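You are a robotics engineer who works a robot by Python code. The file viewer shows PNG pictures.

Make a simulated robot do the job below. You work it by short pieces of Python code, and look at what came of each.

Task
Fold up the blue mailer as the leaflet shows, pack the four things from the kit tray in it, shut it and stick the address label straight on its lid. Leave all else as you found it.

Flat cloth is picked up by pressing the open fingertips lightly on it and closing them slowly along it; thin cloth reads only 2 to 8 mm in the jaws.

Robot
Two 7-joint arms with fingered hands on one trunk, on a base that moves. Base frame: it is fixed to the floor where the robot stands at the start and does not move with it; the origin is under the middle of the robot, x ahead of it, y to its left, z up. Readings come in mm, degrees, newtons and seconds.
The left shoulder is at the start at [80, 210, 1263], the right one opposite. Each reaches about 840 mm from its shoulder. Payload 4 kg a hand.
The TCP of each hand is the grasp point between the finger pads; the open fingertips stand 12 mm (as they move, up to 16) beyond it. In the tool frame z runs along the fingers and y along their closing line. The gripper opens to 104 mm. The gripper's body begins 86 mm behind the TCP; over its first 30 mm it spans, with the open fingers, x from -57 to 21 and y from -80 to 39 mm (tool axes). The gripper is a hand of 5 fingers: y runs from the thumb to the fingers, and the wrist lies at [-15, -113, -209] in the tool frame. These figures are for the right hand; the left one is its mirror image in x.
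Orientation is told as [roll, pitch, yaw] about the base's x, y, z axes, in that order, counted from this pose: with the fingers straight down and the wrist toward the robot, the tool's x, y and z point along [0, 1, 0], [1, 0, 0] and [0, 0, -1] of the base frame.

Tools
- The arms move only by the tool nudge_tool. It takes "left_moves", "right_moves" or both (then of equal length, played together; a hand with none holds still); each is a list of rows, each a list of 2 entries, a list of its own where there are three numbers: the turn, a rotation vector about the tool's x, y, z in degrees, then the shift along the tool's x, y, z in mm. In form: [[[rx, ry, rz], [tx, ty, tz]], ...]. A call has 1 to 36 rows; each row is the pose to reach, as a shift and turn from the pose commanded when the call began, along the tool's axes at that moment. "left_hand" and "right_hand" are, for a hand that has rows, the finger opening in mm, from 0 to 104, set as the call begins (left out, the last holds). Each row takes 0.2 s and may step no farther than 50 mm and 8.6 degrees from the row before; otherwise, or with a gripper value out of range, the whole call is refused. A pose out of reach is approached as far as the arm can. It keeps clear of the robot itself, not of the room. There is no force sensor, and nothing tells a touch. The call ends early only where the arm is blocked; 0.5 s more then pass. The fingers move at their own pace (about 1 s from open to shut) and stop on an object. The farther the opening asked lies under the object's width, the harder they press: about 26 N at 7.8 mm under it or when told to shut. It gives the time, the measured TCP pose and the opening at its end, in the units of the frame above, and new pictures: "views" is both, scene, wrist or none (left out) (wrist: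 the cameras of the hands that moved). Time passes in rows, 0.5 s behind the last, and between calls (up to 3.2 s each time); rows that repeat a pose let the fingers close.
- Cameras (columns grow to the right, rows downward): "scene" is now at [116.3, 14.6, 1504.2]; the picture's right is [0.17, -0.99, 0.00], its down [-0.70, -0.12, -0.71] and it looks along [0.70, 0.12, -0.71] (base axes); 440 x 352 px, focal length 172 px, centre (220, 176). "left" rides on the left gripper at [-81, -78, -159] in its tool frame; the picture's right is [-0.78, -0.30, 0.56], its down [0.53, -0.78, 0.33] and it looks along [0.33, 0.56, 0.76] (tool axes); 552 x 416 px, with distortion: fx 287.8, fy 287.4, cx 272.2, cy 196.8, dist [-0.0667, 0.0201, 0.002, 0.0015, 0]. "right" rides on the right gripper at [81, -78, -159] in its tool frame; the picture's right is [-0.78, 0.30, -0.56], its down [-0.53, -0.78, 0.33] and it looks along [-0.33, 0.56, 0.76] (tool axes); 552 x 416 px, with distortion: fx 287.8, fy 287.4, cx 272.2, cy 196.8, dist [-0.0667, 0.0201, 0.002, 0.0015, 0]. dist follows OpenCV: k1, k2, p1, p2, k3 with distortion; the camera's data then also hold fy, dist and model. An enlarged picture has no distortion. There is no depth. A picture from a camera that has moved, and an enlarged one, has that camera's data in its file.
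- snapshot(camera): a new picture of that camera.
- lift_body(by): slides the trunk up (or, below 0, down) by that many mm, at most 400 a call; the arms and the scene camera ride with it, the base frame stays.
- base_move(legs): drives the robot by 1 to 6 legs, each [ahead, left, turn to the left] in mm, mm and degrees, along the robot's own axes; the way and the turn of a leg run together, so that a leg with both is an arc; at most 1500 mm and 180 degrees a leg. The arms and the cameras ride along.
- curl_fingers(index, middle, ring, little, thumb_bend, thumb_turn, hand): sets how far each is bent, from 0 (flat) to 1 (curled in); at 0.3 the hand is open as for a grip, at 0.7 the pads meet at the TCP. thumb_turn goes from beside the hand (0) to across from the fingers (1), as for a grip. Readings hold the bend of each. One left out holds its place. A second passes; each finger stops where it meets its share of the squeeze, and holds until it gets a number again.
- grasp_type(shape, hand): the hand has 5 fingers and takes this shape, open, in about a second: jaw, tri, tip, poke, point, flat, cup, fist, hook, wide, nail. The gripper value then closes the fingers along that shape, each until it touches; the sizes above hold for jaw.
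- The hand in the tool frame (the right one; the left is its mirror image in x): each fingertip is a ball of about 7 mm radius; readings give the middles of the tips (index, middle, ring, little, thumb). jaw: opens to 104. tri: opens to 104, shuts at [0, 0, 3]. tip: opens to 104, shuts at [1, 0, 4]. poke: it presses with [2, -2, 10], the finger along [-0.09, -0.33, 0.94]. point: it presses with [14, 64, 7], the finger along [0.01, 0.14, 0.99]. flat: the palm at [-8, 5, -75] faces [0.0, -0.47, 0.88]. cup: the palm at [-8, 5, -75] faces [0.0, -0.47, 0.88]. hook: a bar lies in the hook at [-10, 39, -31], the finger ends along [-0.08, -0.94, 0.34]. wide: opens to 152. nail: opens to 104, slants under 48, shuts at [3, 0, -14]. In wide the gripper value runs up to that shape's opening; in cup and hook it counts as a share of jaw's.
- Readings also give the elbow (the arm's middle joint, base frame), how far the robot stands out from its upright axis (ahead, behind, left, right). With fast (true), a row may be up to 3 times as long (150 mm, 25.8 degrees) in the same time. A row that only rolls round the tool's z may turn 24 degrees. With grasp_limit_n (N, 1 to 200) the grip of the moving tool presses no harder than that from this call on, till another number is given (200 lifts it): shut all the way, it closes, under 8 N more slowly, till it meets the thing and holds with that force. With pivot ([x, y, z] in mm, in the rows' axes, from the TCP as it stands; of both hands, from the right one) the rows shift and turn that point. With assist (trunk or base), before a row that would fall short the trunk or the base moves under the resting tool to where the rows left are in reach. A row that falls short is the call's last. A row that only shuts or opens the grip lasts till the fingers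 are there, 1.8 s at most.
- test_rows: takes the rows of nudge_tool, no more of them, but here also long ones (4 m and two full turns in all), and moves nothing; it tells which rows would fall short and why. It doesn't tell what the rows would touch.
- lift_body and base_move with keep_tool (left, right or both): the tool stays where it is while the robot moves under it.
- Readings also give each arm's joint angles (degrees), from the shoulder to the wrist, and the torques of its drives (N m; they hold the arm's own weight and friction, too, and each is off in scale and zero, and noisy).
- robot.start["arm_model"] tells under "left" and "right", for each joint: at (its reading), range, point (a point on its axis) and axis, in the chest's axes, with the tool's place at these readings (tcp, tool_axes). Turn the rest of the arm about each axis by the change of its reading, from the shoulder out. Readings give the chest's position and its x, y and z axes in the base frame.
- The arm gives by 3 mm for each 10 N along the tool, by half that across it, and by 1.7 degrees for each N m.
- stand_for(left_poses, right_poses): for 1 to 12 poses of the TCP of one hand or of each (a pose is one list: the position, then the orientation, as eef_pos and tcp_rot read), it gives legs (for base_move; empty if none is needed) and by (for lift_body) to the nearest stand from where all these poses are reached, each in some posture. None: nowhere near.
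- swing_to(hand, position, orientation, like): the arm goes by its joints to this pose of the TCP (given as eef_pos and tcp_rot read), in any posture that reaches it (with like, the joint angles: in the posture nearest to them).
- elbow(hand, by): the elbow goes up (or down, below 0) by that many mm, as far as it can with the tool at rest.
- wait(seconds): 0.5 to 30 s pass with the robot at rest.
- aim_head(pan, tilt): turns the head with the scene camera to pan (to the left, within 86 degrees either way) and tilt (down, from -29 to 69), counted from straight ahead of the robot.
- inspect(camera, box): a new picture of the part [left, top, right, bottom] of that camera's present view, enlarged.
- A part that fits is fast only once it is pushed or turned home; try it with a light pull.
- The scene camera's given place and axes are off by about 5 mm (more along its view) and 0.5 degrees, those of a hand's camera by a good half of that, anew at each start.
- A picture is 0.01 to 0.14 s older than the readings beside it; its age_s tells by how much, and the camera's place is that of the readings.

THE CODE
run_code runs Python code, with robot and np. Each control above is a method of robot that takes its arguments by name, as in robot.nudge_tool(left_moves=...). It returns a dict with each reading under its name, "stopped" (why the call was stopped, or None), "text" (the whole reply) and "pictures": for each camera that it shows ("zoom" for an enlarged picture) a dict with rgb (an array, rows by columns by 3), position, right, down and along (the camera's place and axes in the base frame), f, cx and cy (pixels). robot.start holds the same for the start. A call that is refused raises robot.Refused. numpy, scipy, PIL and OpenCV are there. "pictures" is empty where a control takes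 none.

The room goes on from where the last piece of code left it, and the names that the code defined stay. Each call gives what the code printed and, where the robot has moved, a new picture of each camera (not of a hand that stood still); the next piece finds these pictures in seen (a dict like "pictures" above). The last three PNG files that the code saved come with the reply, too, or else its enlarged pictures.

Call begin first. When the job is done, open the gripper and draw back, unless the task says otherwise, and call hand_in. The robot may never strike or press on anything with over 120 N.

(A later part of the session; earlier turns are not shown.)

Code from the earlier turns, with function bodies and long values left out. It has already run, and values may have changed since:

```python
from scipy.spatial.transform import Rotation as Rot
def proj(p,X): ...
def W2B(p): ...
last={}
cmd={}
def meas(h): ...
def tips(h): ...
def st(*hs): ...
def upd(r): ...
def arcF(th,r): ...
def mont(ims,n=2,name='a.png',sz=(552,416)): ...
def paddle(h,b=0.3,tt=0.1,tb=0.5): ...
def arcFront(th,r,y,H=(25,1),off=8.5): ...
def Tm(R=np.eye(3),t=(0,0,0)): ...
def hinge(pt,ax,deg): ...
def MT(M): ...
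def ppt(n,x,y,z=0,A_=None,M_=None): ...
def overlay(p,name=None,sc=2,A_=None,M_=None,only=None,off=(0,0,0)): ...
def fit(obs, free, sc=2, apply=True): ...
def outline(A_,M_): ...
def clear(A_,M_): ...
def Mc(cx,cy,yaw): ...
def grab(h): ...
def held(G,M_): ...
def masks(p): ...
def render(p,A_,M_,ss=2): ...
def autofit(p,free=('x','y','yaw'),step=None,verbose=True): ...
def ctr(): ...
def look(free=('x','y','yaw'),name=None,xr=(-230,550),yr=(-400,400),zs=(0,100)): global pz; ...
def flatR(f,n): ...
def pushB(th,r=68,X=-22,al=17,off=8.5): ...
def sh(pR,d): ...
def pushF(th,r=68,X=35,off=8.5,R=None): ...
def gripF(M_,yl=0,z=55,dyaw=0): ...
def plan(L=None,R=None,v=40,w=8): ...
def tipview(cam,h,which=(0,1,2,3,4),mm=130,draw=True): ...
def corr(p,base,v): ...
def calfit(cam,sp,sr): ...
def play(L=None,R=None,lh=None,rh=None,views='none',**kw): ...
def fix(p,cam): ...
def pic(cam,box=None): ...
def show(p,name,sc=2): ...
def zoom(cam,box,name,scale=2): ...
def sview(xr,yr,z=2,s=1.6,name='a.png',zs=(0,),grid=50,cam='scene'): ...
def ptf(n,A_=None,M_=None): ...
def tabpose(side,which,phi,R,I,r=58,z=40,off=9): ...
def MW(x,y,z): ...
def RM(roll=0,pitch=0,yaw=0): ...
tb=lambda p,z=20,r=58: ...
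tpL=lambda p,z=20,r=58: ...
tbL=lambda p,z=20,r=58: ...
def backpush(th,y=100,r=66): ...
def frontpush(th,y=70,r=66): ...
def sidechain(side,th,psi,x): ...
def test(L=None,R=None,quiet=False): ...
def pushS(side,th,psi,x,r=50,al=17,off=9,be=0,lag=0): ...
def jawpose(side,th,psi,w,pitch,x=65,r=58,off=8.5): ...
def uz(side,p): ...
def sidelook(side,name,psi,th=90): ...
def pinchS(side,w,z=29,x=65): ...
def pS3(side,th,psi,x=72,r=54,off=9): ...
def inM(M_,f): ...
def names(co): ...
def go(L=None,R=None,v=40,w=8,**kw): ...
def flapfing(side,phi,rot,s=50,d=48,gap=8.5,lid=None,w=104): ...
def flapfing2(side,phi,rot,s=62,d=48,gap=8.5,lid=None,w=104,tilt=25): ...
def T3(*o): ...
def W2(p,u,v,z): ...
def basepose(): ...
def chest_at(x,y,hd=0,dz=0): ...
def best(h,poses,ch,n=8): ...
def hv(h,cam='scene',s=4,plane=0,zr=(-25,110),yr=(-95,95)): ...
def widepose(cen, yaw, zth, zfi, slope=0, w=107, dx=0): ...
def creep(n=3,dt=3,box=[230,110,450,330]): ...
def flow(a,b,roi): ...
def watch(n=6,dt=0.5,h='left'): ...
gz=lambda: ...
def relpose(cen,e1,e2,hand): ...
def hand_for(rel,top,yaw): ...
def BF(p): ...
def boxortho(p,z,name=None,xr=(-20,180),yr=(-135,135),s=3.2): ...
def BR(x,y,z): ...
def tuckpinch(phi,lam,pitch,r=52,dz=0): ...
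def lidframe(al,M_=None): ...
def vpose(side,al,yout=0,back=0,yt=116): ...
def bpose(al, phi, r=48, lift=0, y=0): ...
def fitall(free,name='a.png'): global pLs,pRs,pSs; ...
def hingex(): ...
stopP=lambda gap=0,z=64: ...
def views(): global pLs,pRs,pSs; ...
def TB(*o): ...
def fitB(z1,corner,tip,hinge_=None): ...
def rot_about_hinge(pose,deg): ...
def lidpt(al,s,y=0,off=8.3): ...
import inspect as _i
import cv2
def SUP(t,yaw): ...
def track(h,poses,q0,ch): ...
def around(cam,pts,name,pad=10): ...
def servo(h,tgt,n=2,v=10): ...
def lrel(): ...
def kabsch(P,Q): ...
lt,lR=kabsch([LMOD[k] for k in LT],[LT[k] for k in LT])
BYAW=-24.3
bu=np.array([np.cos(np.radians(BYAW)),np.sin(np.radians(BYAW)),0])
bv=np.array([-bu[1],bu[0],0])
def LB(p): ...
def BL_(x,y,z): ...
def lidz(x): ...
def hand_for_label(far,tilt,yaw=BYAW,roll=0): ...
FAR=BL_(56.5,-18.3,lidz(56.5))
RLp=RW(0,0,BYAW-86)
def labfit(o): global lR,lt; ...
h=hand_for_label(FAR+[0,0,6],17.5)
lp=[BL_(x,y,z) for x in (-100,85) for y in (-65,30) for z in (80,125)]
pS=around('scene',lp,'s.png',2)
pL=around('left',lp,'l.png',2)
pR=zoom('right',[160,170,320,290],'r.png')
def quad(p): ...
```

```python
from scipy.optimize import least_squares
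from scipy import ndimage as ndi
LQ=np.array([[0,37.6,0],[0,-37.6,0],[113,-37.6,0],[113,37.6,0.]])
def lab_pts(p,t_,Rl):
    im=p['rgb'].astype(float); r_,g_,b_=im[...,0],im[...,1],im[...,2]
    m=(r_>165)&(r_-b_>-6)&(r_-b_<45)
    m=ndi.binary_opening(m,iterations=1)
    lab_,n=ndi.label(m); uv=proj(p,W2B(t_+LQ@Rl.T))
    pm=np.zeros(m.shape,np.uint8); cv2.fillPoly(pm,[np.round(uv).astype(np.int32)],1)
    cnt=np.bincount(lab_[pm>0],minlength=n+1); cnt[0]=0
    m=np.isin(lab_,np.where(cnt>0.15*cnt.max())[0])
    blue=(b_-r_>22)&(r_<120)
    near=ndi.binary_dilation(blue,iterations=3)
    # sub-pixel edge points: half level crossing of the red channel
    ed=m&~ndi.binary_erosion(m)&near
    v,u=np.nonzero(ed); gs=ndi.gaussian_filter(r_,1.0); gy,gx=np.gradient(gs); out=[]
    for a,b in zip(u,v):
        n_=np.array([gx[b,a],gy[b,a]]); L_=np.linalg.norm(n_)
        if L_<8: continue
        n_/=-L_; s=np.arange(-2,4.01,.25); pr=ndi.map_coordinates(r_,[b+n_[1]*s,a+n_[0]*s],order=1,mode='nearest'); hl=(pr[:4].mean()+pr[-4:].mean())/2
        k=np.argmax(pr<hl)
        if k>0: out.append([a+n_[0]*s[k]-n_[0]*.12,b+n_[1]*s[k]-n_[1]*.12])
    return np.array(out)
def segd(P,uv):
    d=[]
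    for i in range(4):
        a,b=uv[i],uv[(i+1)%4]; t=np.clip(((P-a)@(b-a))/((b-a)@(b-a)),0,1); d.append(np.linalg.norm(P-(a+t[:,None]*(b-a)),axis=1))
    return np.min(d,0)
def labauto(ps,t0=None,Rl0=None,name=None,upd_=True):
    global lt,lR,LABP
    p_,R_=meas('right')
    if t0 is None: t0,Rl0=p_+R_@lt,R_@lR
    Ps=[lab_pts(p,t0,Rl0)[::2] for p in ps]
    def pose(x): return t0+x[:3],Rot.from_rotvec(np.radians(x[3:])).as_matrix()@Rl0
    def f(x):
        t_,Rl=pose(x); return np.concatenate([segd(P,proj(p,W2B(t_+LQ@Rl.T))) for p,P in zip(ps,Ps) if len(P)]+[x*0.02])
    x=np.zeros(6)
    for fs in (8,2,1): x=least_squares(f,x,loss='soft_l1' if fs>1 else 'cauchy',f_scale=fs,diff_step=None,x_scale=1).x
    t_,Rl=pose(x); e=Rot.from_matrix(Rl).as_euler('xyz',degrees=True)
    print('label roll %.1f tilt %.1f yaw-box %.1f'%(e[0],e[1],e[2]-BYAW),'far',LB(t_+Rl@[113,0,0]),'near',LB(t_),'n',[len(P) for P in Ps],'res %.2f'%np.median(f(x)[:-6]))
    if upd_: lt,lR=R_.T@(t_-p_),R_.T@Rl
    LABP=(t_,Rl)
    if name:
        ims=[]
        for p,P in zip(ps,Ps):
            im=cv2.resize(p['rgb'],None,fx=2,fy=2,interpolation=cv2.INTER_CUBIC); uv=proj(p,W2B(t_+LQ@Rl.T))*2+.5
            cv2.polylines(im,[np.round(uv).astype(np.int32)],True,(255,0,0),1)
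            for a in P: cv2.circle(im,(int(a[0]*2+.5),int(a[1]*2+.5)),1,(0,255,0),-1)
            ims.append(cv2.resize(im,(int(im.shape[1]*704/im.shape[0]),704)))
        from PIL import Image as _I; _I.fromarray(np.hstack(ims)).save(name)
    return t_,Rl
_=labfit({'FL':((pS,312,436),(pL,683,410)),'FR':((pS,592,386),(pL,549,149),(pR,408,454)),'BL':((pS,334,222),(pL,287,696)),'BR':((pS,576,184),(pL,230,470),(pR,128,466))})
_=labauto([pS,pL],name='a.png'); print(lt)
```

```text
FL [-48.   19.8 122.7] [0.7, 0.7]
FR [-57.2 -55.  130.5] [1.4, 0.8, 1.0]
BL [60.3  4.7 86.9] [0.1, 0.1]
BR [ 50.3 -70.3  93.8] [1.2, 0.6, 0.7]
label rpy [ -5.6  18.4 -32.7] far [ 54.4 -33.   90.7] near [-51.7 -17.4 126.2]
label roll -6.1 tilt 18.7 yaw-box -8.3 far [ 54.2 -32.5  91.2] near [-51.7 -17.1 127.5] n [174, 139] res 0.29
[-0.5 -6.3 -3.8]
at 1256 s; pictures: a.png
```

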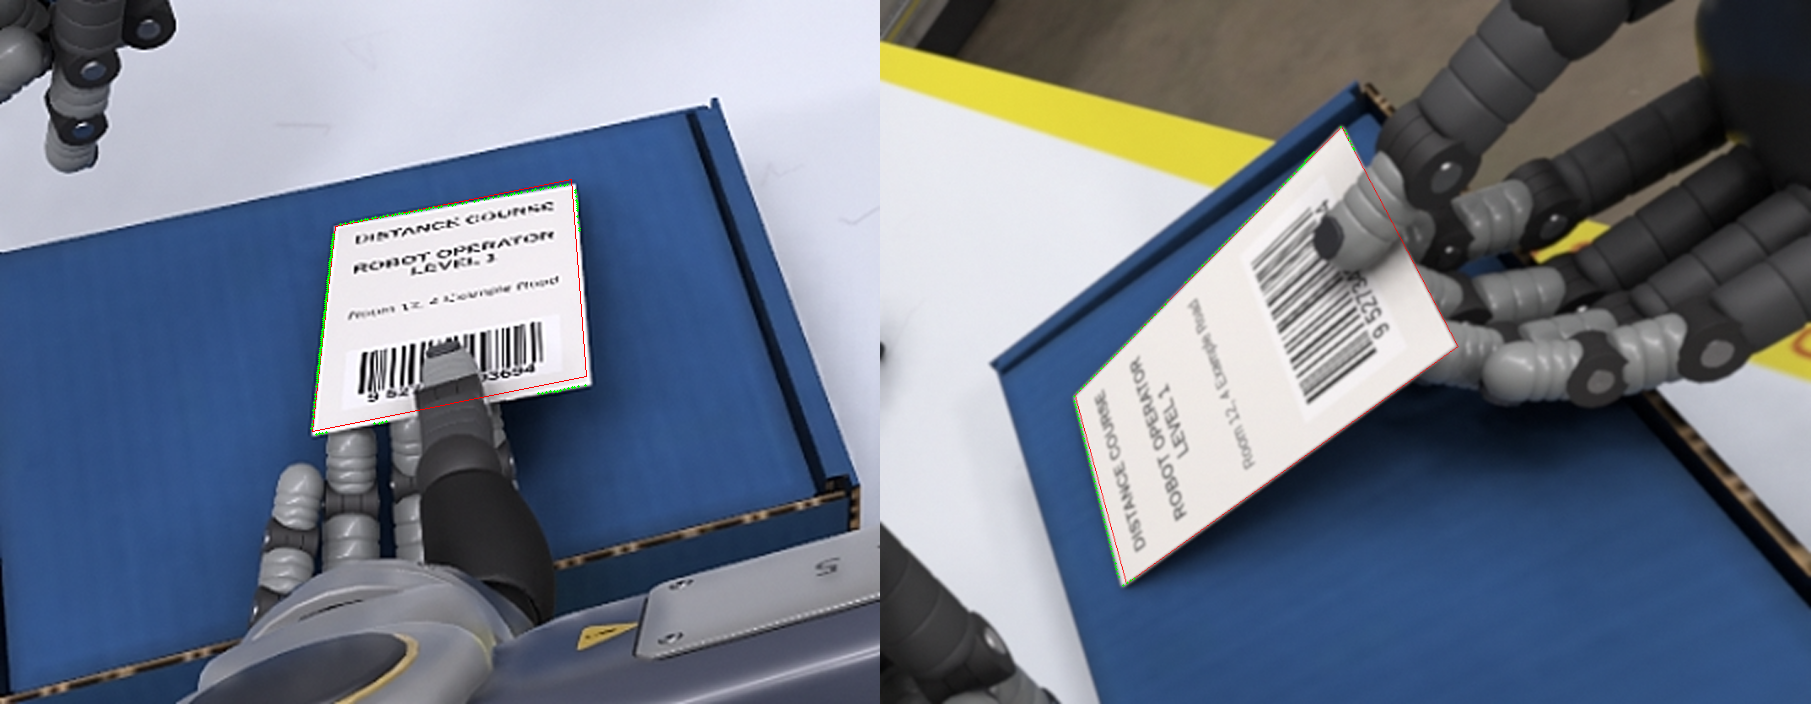

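```python
src=_i.getsource(lab_pts).replace("blue=(b_-r_>22)&(r_<120)","blue=(b_>1.45*r_+3)&(r_<120)"); exec(src)
def lpics():
    out=[]
    for cam in ('scene','left'):
        p0=CAMP[cam] if cam=='scene' else pic(cam); uv=proj(p0,W2B(np.array(lp,float))); H,Wd=p0['rgb'].shape[:2]
        out.append(pic(cam,[max(0,uv[:,0].min()-2),max(0,uv[:,1].min()-2),min(Wd,uv[:,0].max()+2),min(H,uv[:,1].max()+2)]))
    return out
CAMP={'scene':pic('scene')}
def corr(tgt,v=4,w=2,L=None):
    # move by the difference between wanted and measured pose
    p_,R_=meas('right'); dR=tgt[1]@R_.T
    new=(cmd['right'][0]+tgt[0]-p_,dR@cmd['right'][1])
    go(R=[new],L=L,v=v,w=w)
go(R=[sh(cmd['right'],np.array([0,0,6.]))],v=4)
corr(hand_for_label(FAR+[0,0,10],18))
Lh=(BL_(62,10,125),RLp)
go(L=[Lh],v=20)
ps=lpics(); labauto(ps,name='a.png'); print(np.round(last['right_fingertips'],1).tolist()); print(LB(tips('right')))
```

```text
Traceback (most recent call last):
  File "code235", line 6, in lpics
    out.append(pic(cam,[max(0,uv[:,0].min()-2),max(0,uv[:,1].min()-2),min(Wd,uv[:,0].max()+2),min(H,uv[:,1].max()+2)]))
               ~~~^^^^^^^^^^^^^^^^^^^^^^^^^^^^^^^^^^^^^^^^^^^^^^^^^^^^^^^^^^^^^^^^^^^^^^^^^^^^^^^^^^^^^^^^^^^^^^^^^^^^
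  File "code61", line 7, in pic
    return fix(robot.inspect(camera=cam,box=[int(b) for b in box])['pictures']['zoom'],cam)
  File "code61", line 4, in fix
    def fix(p,cam): return corr(p,p,CV[cam])
                           ~~~~^^^^^^^^^^^^^
  File "code235", line 11, in corr
    p_,R_=meas('right'); dR=tgt[1]@R_.T
                            ~~~^^^
KeyError: 1
at 1259 s; pictures: scene, right, left, 1511_zoom.png
```

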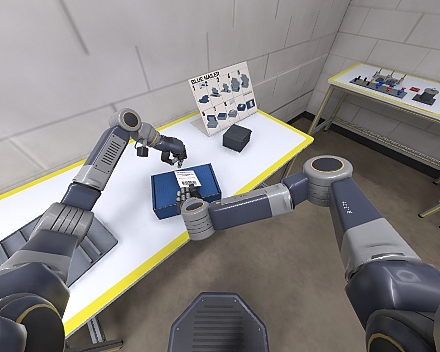

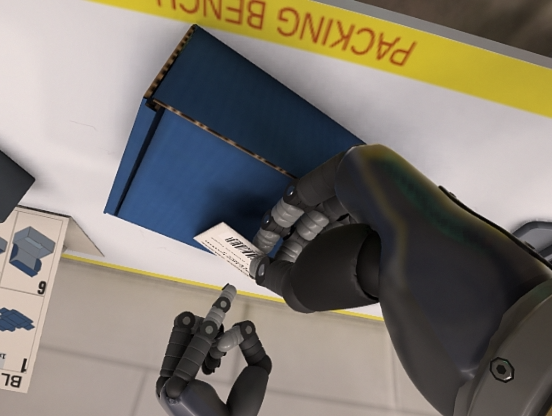

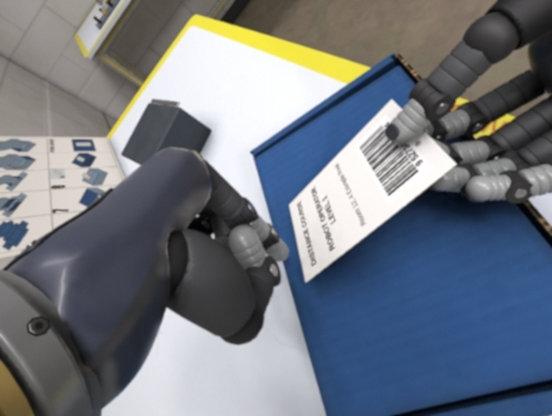

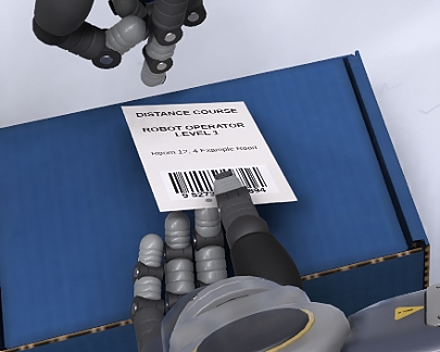

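```python
import linecache
rfix=corr
s=''.join(linecache.cache['code59'][2]); exec(s[s.index('def corr('):s.index('def calfit(')])
CAMP={'scene':pic('scene')}
ps=lpics(); labauto(ps); labauto(ps,name='a.png'); print(lt); print(np.round(last['right_fingertips'],1).tolist()); print(LB(tips('right')), LB(tips('left'))[0])
```

```text
label roll 16.8 tilt 15.1 yaw-box 7.2 far [ 51.4  -6.4 101.7] near [-56.9 -20.  131.2] n [192, 165] res 0.13
label roll 16.8 tilt 15.1 yaw-box 7.2 far [ 51.4  -6.4 101.7] near [-56.9 -20.  131.2] n [192, 165] res 0.13
[ -0.   -8.6 -10.4]
[[7.9, 3.6, 1.4], [-10.5, 1.1, 0.1], [-27.3, 9.1, 0.1], [-42.2, 10.6, -12.6], [1.3, -9.2, 2.8]]
[[-46.3 -26.1 117. ]
 [-47.1  -8.3 122.2]
 [-47.4   9.5 116.7]
 [-60.   24.5 118.5]
 [-43.7 -21.5 130.4]] [ 61.6   8.9 122.3]
at 1259 s; pictures: a.png
```

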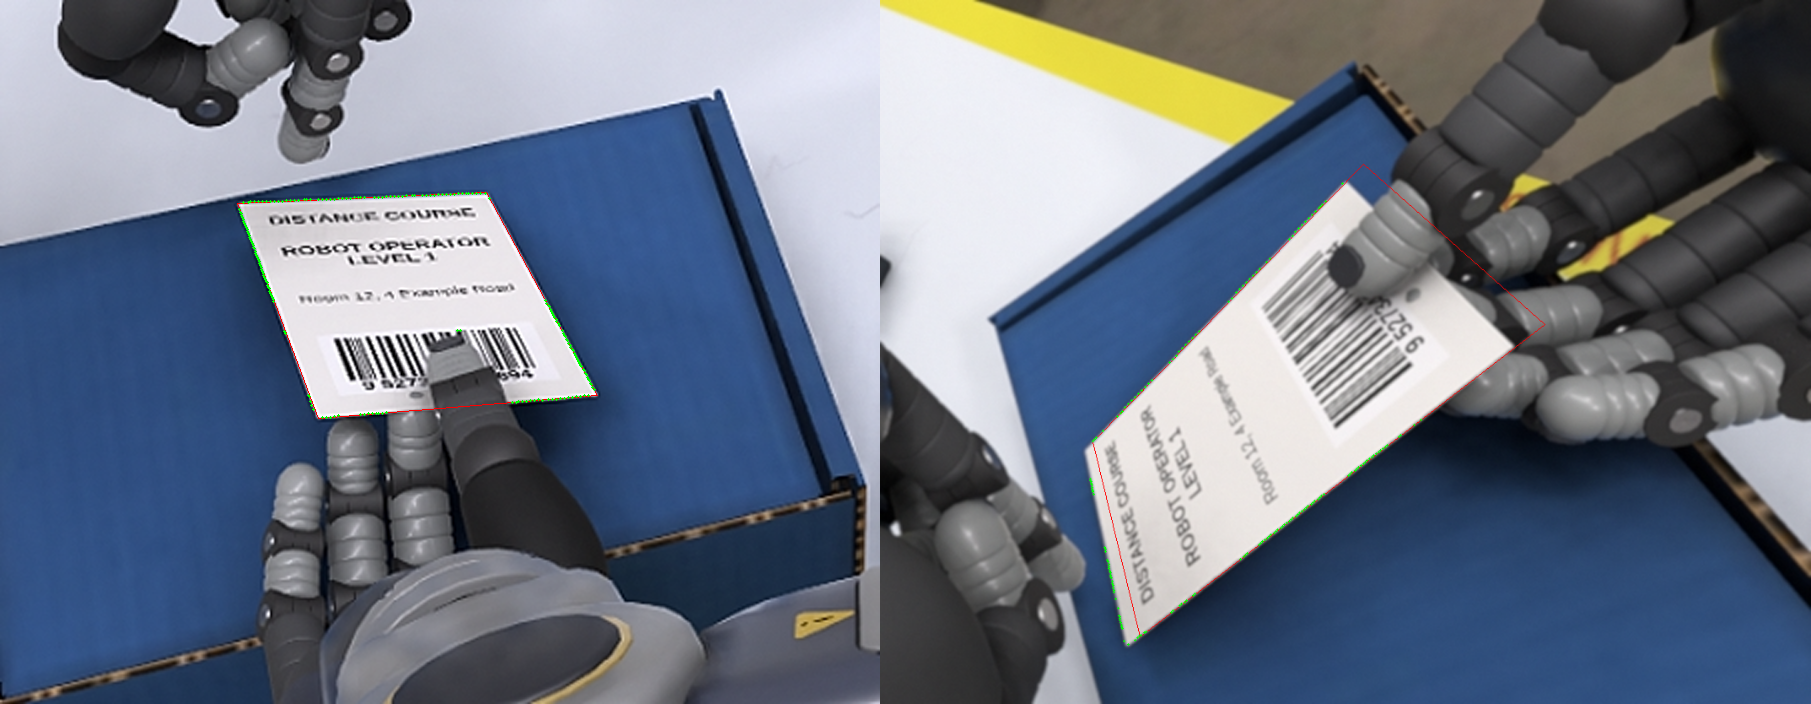

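```python
src=_i.getsource(labauto).replace("for fs in (8,2,1)","for fs in (8,4)"); exec(src)
def place_pose(dz,t=9):
    ps_=BYAW
    for i in range(4):
        Rh=SUP(t,ps_); Rl=Rh@lR; ps_+=BYAW-np.degrees(np.arctan2(Rl[1,0],Rl[0,0]))
    Rh=SUP(t,ps_); Rl=Rh@lR; far=Rh@lt+Rl@[113,0,0]
    p_=FAR-far+[0,0,abs(Rl[2,1])*37.6+dz]
    return p_,Rh
ps=lpics(); labauto(ps); print(lt)
P1=place_pose(3); print(LB(P1[0]),LB(meas('right')[0]))
rfix(P1,v=5,w=3)
ps=lpics(); labauto(ps); labauto(ps,name='a.png'); print(lt); print(np.round(last['right_fingertips'],1).tolist()); print(LB(tips('right')))
```

```text
label roll 16.5 tilt 14.8 yaw-box 6.6 far [55.8 -7.2 98.4] near [-52.7 -19.8 127.4] n [191, 160] res 1.29
[ 0.3 -5.2 -5.9]
[-44.8 -18.5 124.7] [-47.2 -18.8 121.8]
label roll 8.3 tilt 19.5 yaw-box 0.6 far [ 56.8 -17.   92.9] near [-49.7 -18.  130.5] n [186, 159] res 0.32
label roll 8.3 tilt 19.5 yaw-box 0.6 far [ 56.8 -17.   92.9] near [-49.7 -18.  130.5] n [186, 159] res 0.32
[ 0.3 -4.2 -6.6]
[[7.9, 3.6, 1.4], [-10.5, 1.1, 0.1], [-27.3, 9.1, 0.1], [-42.2, 10.6, -12.6], [1.3, -9.2, 2.8]]
[[-43.8 -26.3 121.6]
 [-42.9  -7.9 124.1]
 [-42.5   8.9 116.1]
 [-53.8  25.  116.5]
 [-39.8 -20.  134. ]]
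at 1261 s; pictures: scene, right, a.png
```

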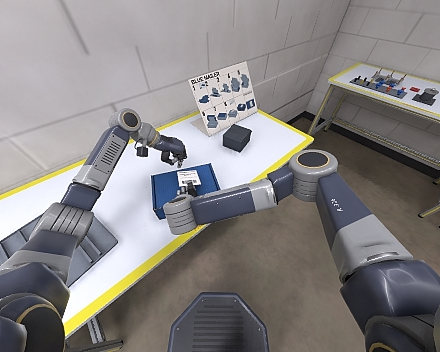

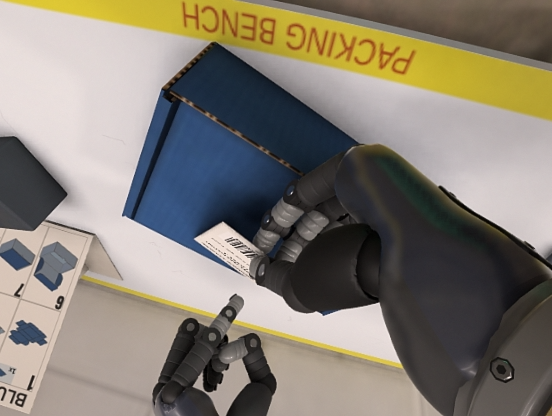

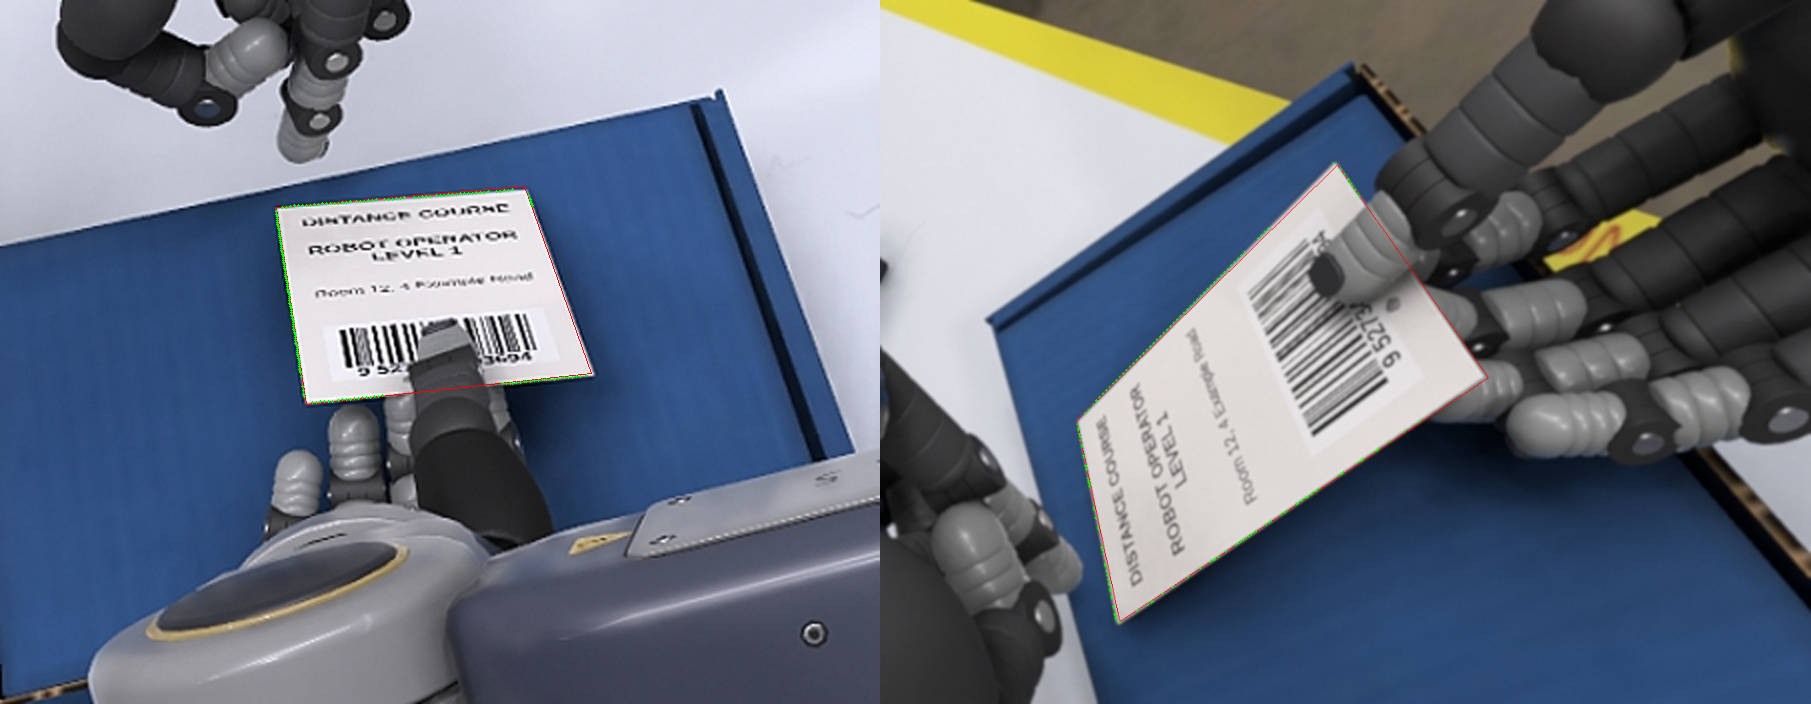

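```python
f0=np.array(last['right_fingertips']); upd(robot.wait(seconds=.5)); ch_=np.abs(np.array(last['right_fingertips'])-f0).max(); print('finger change',ch_)
if ch_<0.5:
    Pn=hand_for_label(FAR+[0,0,-0.5],19.0,roll=1.5)
    tipL=np.array(last['left_fingertips'][0])
    def lfinger(pt): return (pt-RLp@tipL,RLp)
    rfix(Pn,v=4,w=2,L=[lfinger(BL_(51,-18.3,112))])
ps=lpics(); labauto(ps); labauto(ps,name='a.png'); print(lt); print(np.round(last['right_fingertips'],1).tolist()); print(LB(tips('right')),LB(tips('left'))[0])
```

```text
finger change 0.0
label roll -10.8 tilt 17.2 yaw-box -6.5 far [ 56.8 -27.4  94.3] near [-50.4 -15.2 127.8] n [188, 242] res 1.03
label roll -10.8 tilt 17.2 yaw-box -6.5 far [ 56.8 -27.4  94.3] near [-50.4 -15.2 127.8] n [188, 242] res 1.03
[ 0.8 -5.7 -5. ]
[[6.1, 1.7, -0.3], [-11.1, 4.2, 1.6], [-27.0, 6.6, 0.3], [-42.2, 10.6, -12.6], [-0.1, -8.4, 2.9]]
[[-47.3 -21.5 120.3]
 [-44.6  -4.7 116. ]
 [-45.1  11.  112.4]
 [-57.3  26.8 108.8]
 [-42.2 -14.8 129.3]] [ 54.8 -18.3 113.1]
at 1264 s; pictures: scene, right, left, a.png
```

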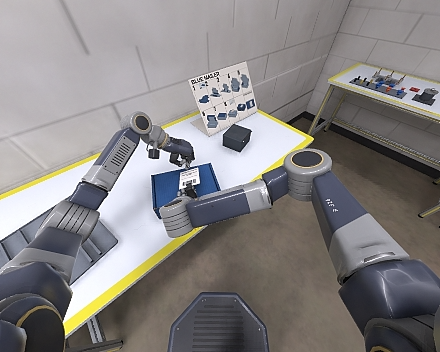

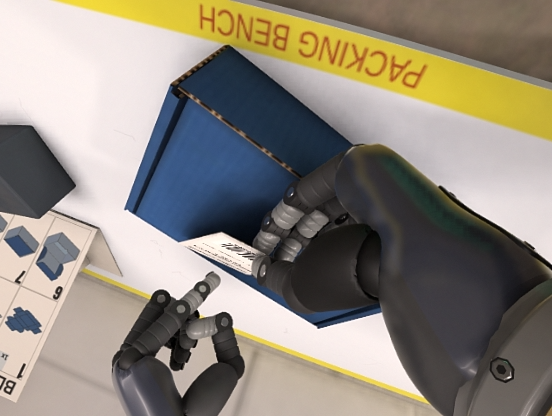

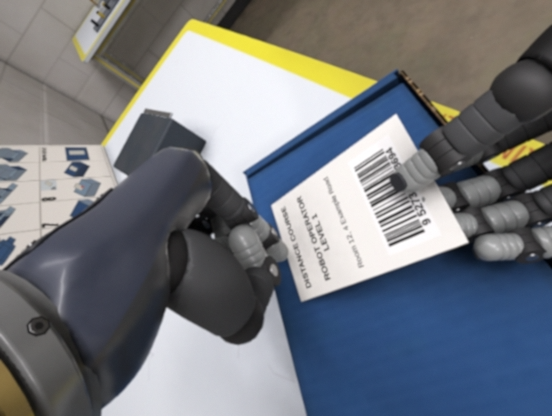

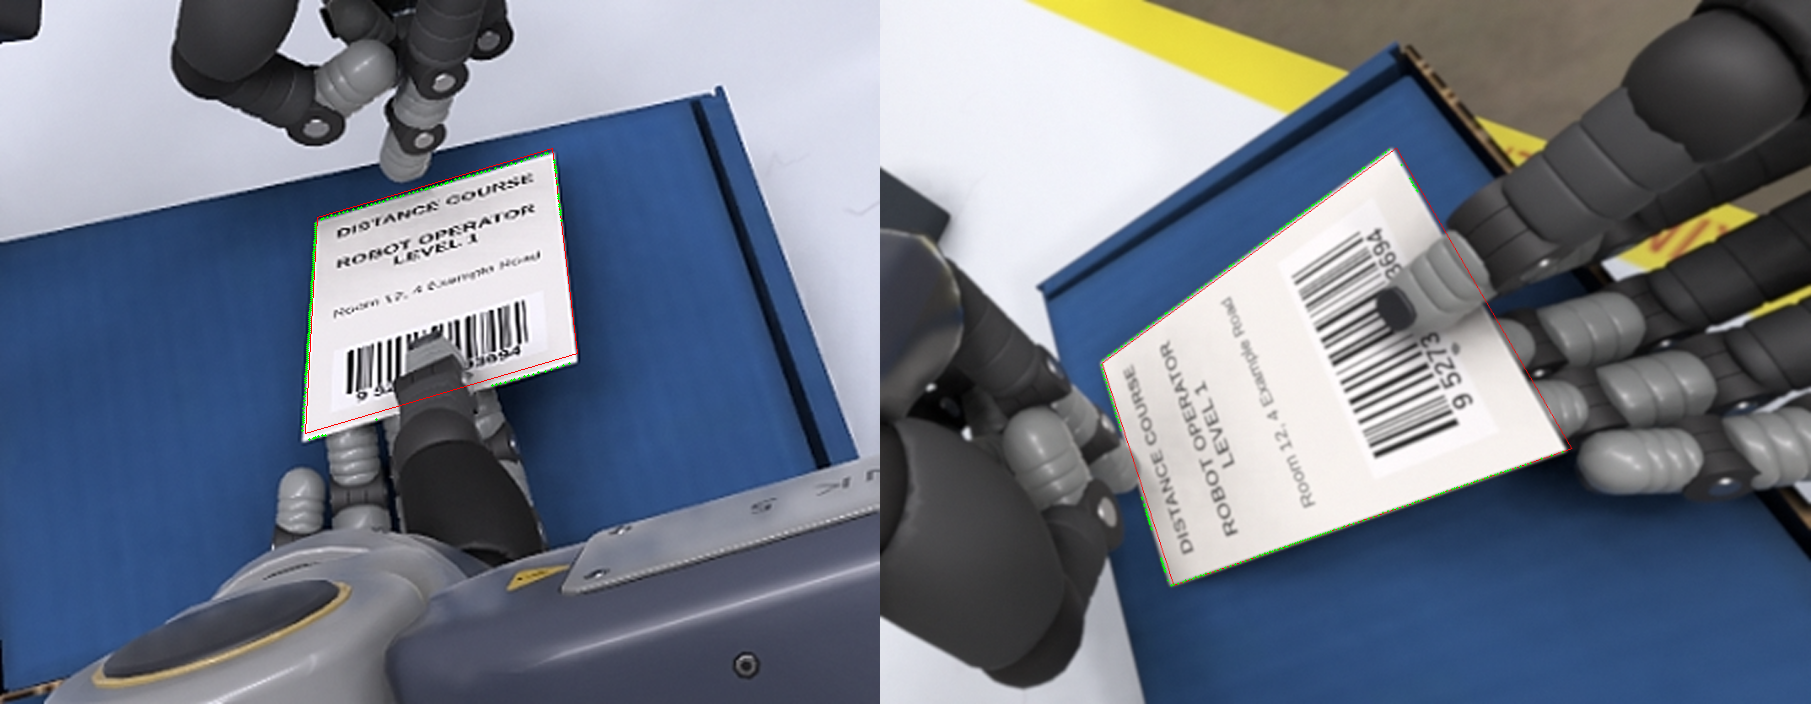

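```python
def lab_err():
    t_,Rl=LABP; yaw=np.degrees(np.arctan2(Rl[1,0],Rl[0,0]))-BYAW; far=LB(t_+Rl@[113,0,0])
    return yaw,far,far[2]-abs(Rl[2,1])*37.6-lidz(far[0])
released=False
for it in range(4):
    P1=place_pose(0.5,t=8)
    rfix(P1,v=5,w=3)
    ps=lpics(); labauto(ps,name='a.png'); yaw,far,gap=lab_err(); print('gap %.1f'%gap,lt,np.round(last['right_fingertips'],1).tolist())
    if abs(yaw)<2 and abs(far[1]+18.3)<4 and gap<5:
        upd(robot.curl_fingers(hand='right',thumb_bend=.655,thumb_turn=1.0)); released=True; break
print('released',released)
ps=lpics(); labauto(ps,name='b.png'); print(lt); print(np.round(last['right_fingertips'],1).tolist()); print(LB(tips('right')),LB(tips('left'))[0])
```

```text
label roll 14.8 tilt 12.0 yaw-box 7.8 far [58.7 -1.9 96.6] near [-50.8 -16.8 120.1] n [171, 160] res 1.17
gap 2.9 [ 2.2 -2.6 -4.7] [[7.6, 4.9, 2.1], [-11.3, 1.1, 1.4], [-25.7, 2.3, -1.5], [-42.2, 10.6, -12.6], [0.7, -9.4, 3.0]]
label roll 8.3 tilt 13.8 yaw-box -2.8 far [ 53.8 -25.9  93.1] near [-55.9 -20.5 120. ] n [195, 240] res 1.20
gap 3.8 [ 1.6 -5.  -5.7] [[7.9, 4.0, 1.0], [-11.3, 1.1, 1.4], [-25.6, -0.6, -3.5], [-42.2, 10.6, -12.6], [0.4, -9.3, 3.0]]
label roll 19.3 tilt 9.1 yaw-box 3.9 far [ 55.9 -12.1 100.2] near [-55.4 -19.7 118.1] n [157, 185] res 0.48
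gap 3.8 [ 1.5 -5.5 -7. ] [[7.0, 4.4, 2.3], [-10.7, -2.5, -1.1], [-25.7, -1.1, -3.5], [-42.2, 10.6, -12.6], [0.2, -11.4, 2.7]]
label roll 25.5 tilt 6.4 yaw-box 4.2 far [ 53.2 -10.8 107.7] near [-58.8 -19.  120.4] n [154, 174] res 0.12
gap 7.5 [  1.5  -9.4 -11.9] [[7.0, 4.4, 2.3], [-10.1, -3.6, -0.6], [-26.2, -5.1, -4.8], [-42.2, 10.6, -12.6], [-0.9, -11.9, 3.4]]
released False
label roll 25.3 tilt 5.9 yaw-box 4.2 far [ 54.7 -10.8 107.4] near [-57.4 -19.  119.1] n [153, 179] res 0.64
[  1.3  -8.3 -10.3]
[[7.0, 4.4, 2.3], [-10.1, -3.6, -0.6], [-26.2, -5.1, -4.8], [-42.2, 10.6, -12.6], [-0.9, -11.9, 3.4]]
[[-47.5 -26.1 104.8]
 [-47.1  -8.8 113. ]
 [-49.    7.6 115. ]
 [-56.8  24.7 100.4]
 [-43.2 -18.6 120.7]] [ 52.2 -19.7 113.9]
at 1268 s; pictures: scene, right, a.png, b.png
```

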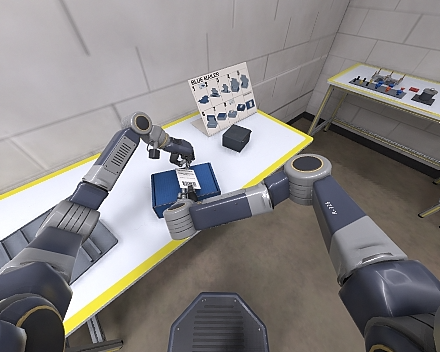

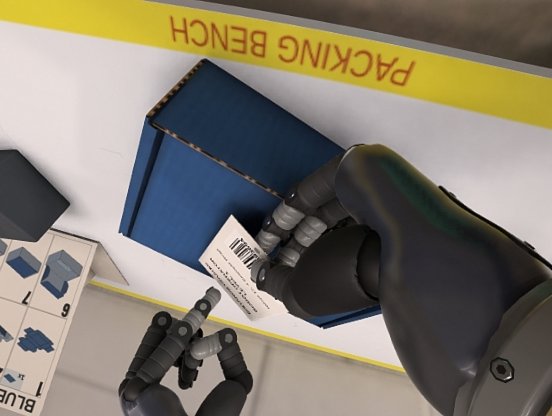

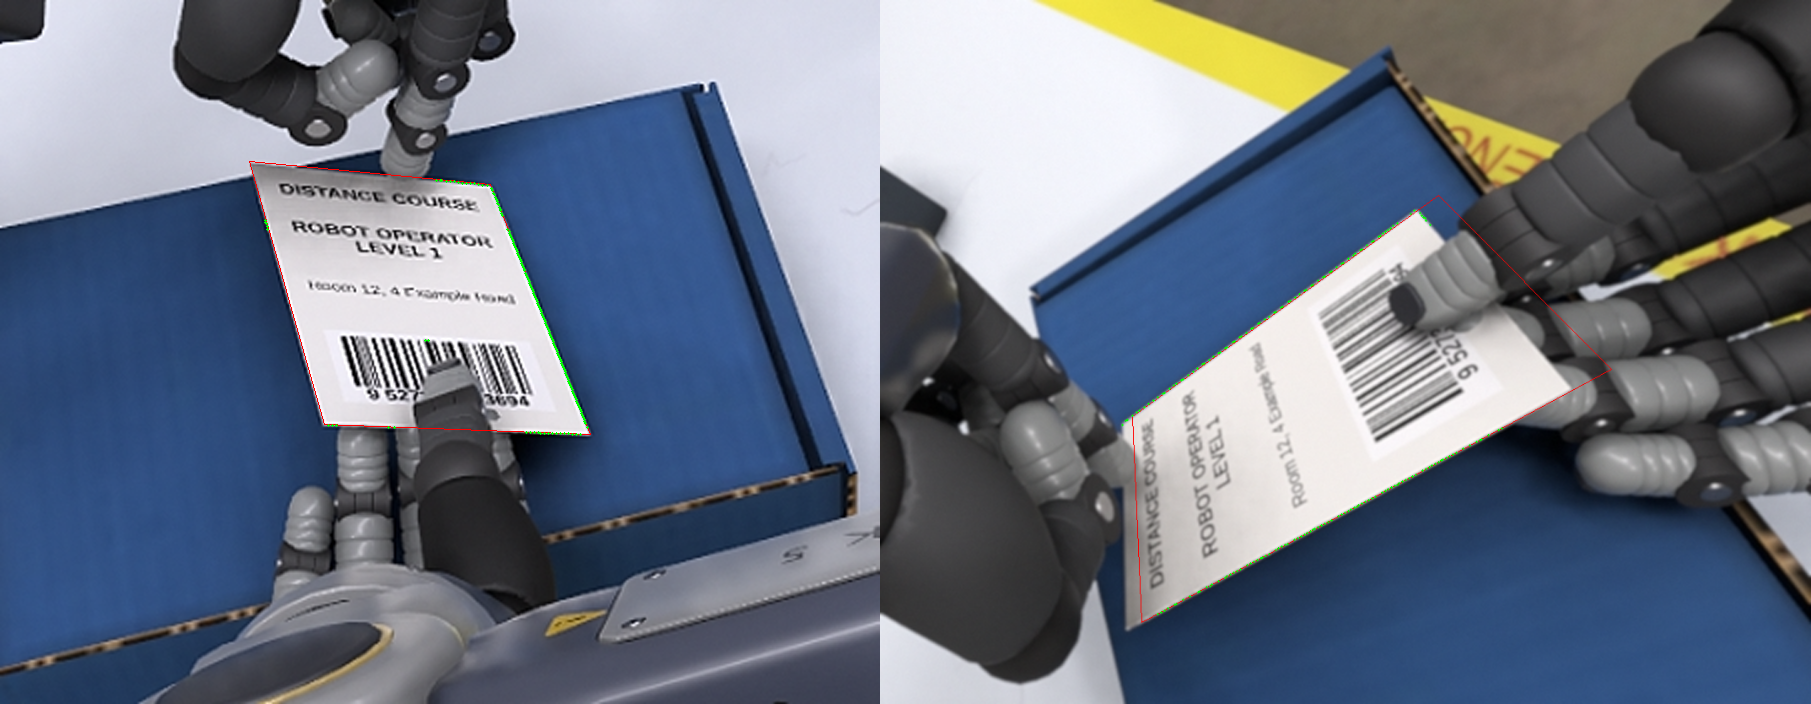

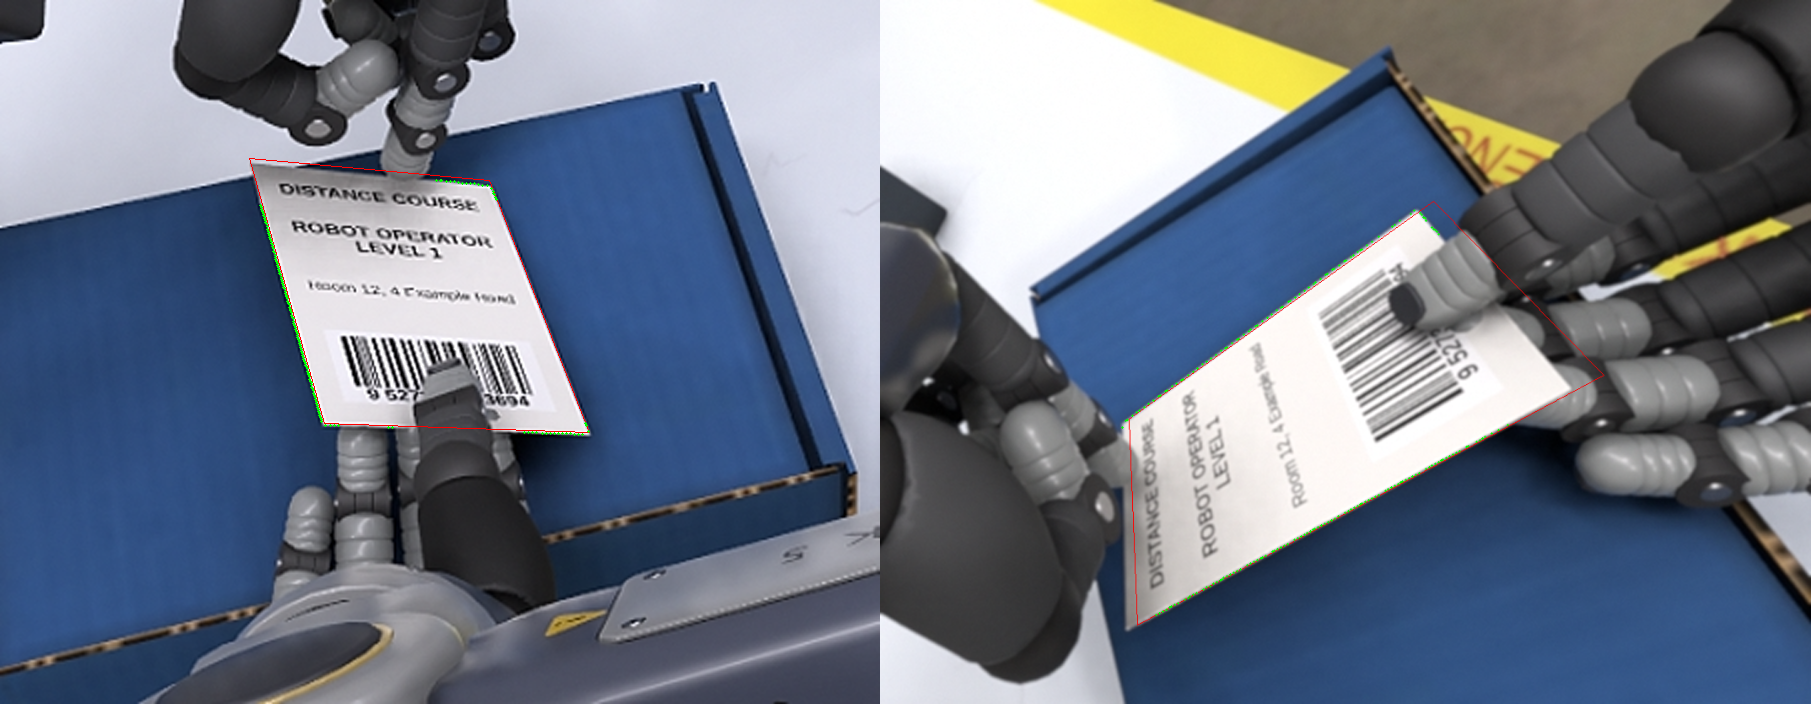

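```python
print(meas('right')[0]-cmd['right'][0], LB(meas('right')[0]), last['right_joint torques'], last['right_bend'])
pR0=zoom('right',[170,60,400,290],'r0.png')
go(R=[sh(cmd['right'],np.array([0,0,16.]))],L=[sh(cmd['left'],np.array([0,0,28.])+bu*8+bv*15)],v=7)
print(meas('right')[0]-cmd['right'][0], LB(meas('right')[0]), last['right_joint torques'], last['right_bend'])
print(np.round(last['right_fingertips'],1).tolist())
pS=around('scene',[BL_(x,y,z) for x in (-90,90) for y in (-128,128) for z in (80,100)],'s.png',2); pL=zoom('left',[230,20,552,300],'l.png')
```

```text
[-0.5  1.2 11.6] [-48.2 -18.9 109.4] [1.29, 2.01, -2.63, -0.94, 2.42, 1.28, 0.02] [0.72, 0.74, 0.74, 0.69, 0.67, 1.0]
[1.6 2.8 2.9] [-47.1 -16.6 116.7] [1.89, 10.29, 1.74, 1.8, 0.29, -0.38, -0.05] [0.72, 0.73, 0.72, 0.69, 0.68, 1.0]
[[7.2, 2.6, 1.5], [-9.9, -2.8, 1.0], [-25.7, 3.1, -1.5], [-42.2, 10.6, -12.6], [-0.5, -10.9, 2.6]]
at 1270 s; pictures: scene, right, left, r0.png, s.png, l.png
```

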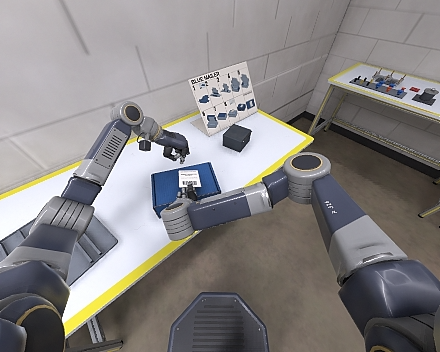

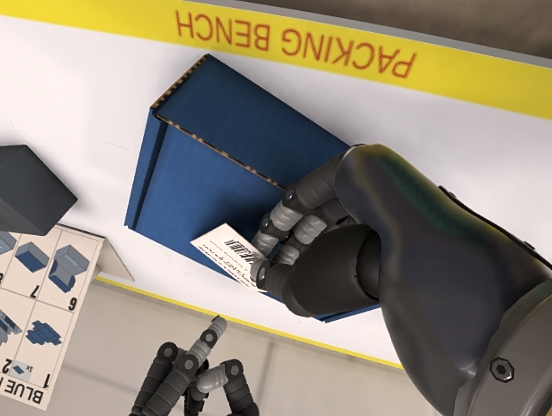

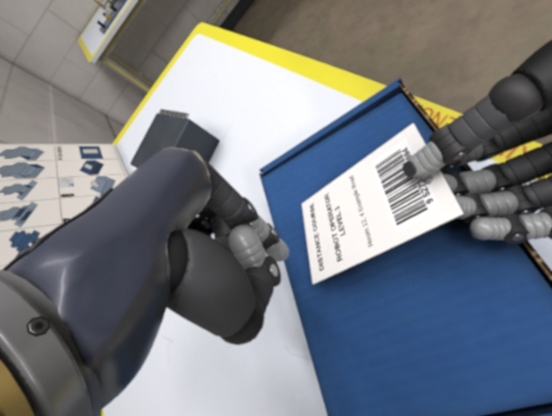

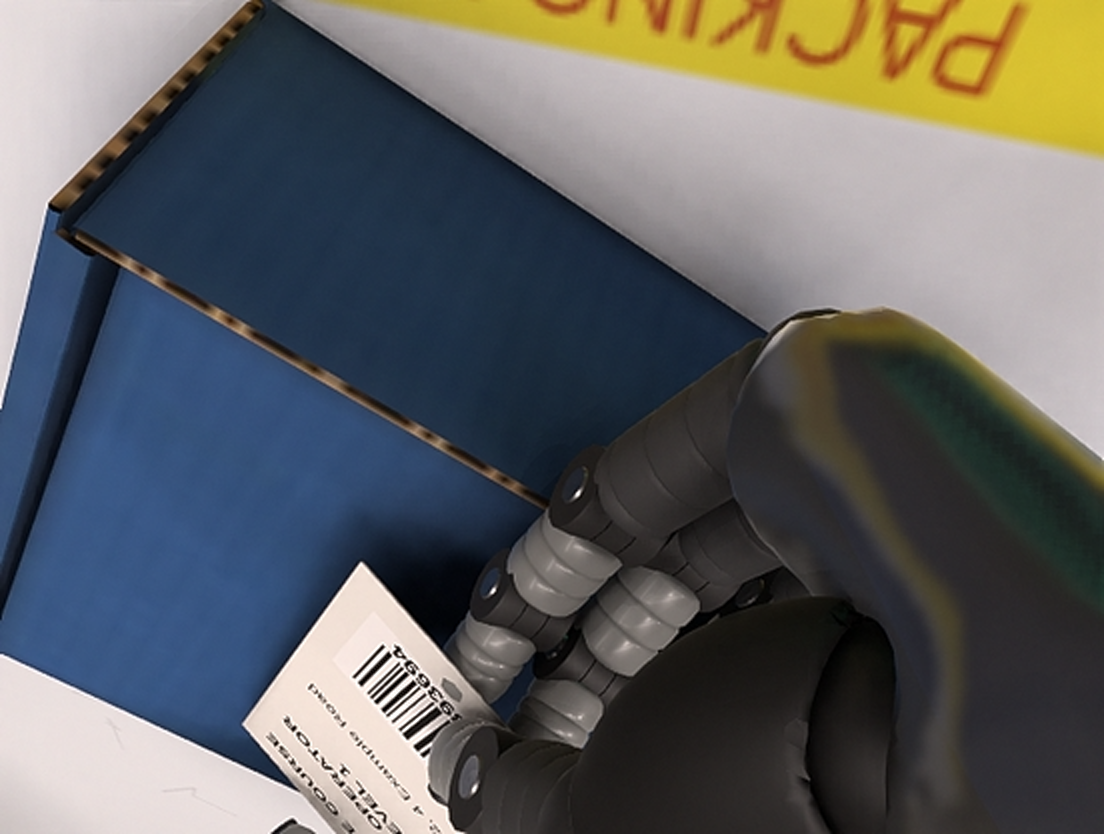

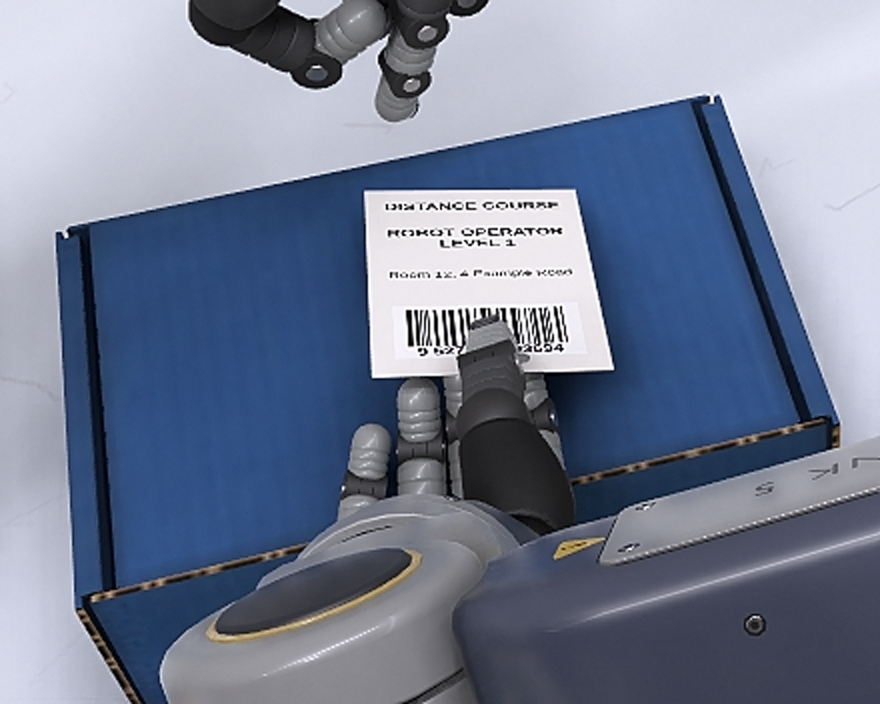

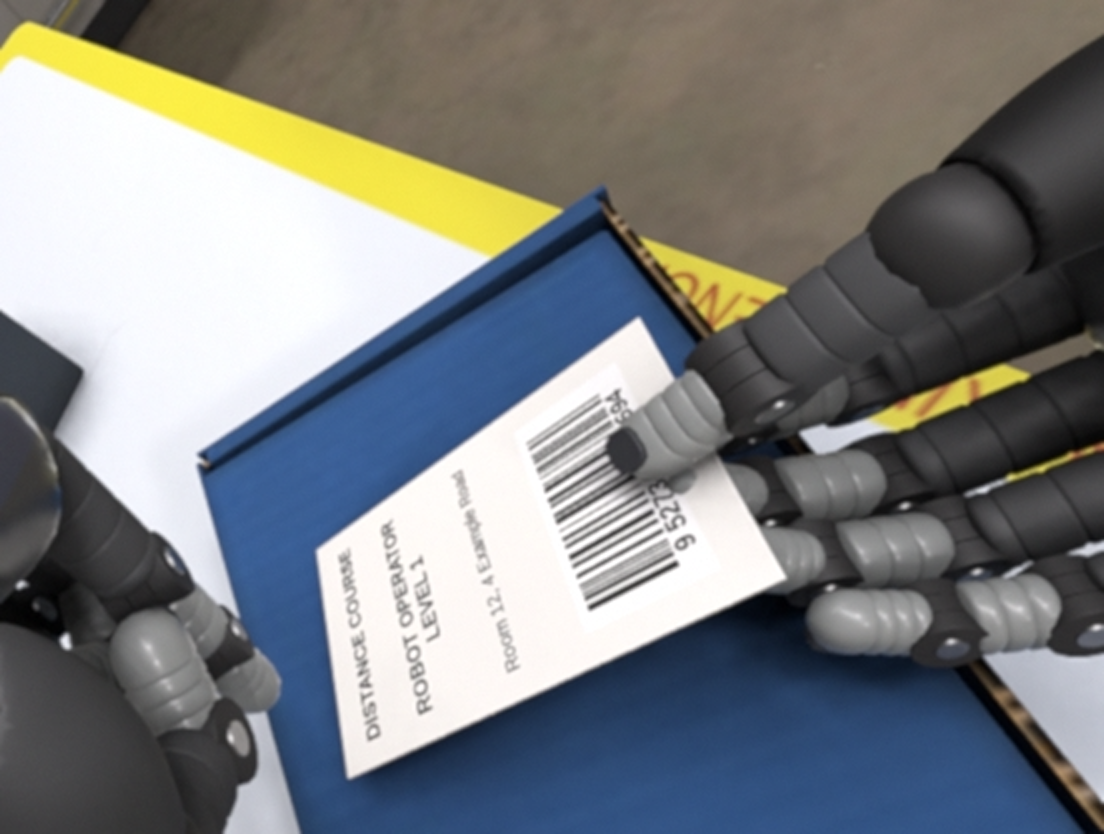

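```python
go(R=[sh(cmd['right'],np.array([0,0,30.]))],L=[sh(cmd['left'],np.array([0,0,40.])+bv*50)],v=7)
print(meas('right')[0]-cmd['right'][0], LB(meas('right')[0]), last['right_joint torques'], last['right_bend'])
print(np.round(last['right_fingertips'],1).tolist())
pS=around('scene',[BL_(x,y,z) for x in (-90,90) for y in (-128,128) for z in (20,100)],'s.png',2); pL=zoom('left',[200,50,552,400],'l.png'); pR=zoom('right',[100,20,420,300],'r.png')
```

```text
[1.8 0.6 0.8] [-46.  -18.5 144.6] [0.5, 13.25, 3.9, 2.52, -0.82, -0.19, 0.05] [0.72, 0.73, 0.68, 0.69, 0.68, 1.0]
[[6.4, 2.4, -0.1], [-9.9, -2.8, 1.0], [-28.4, 9.1, 1.6], [-42.2, 10.6, -12.6], [-0.5, -10.9, 2.6]]
at 1272 s; pictures: scene, right, left, s.png, l.png, r.png
```

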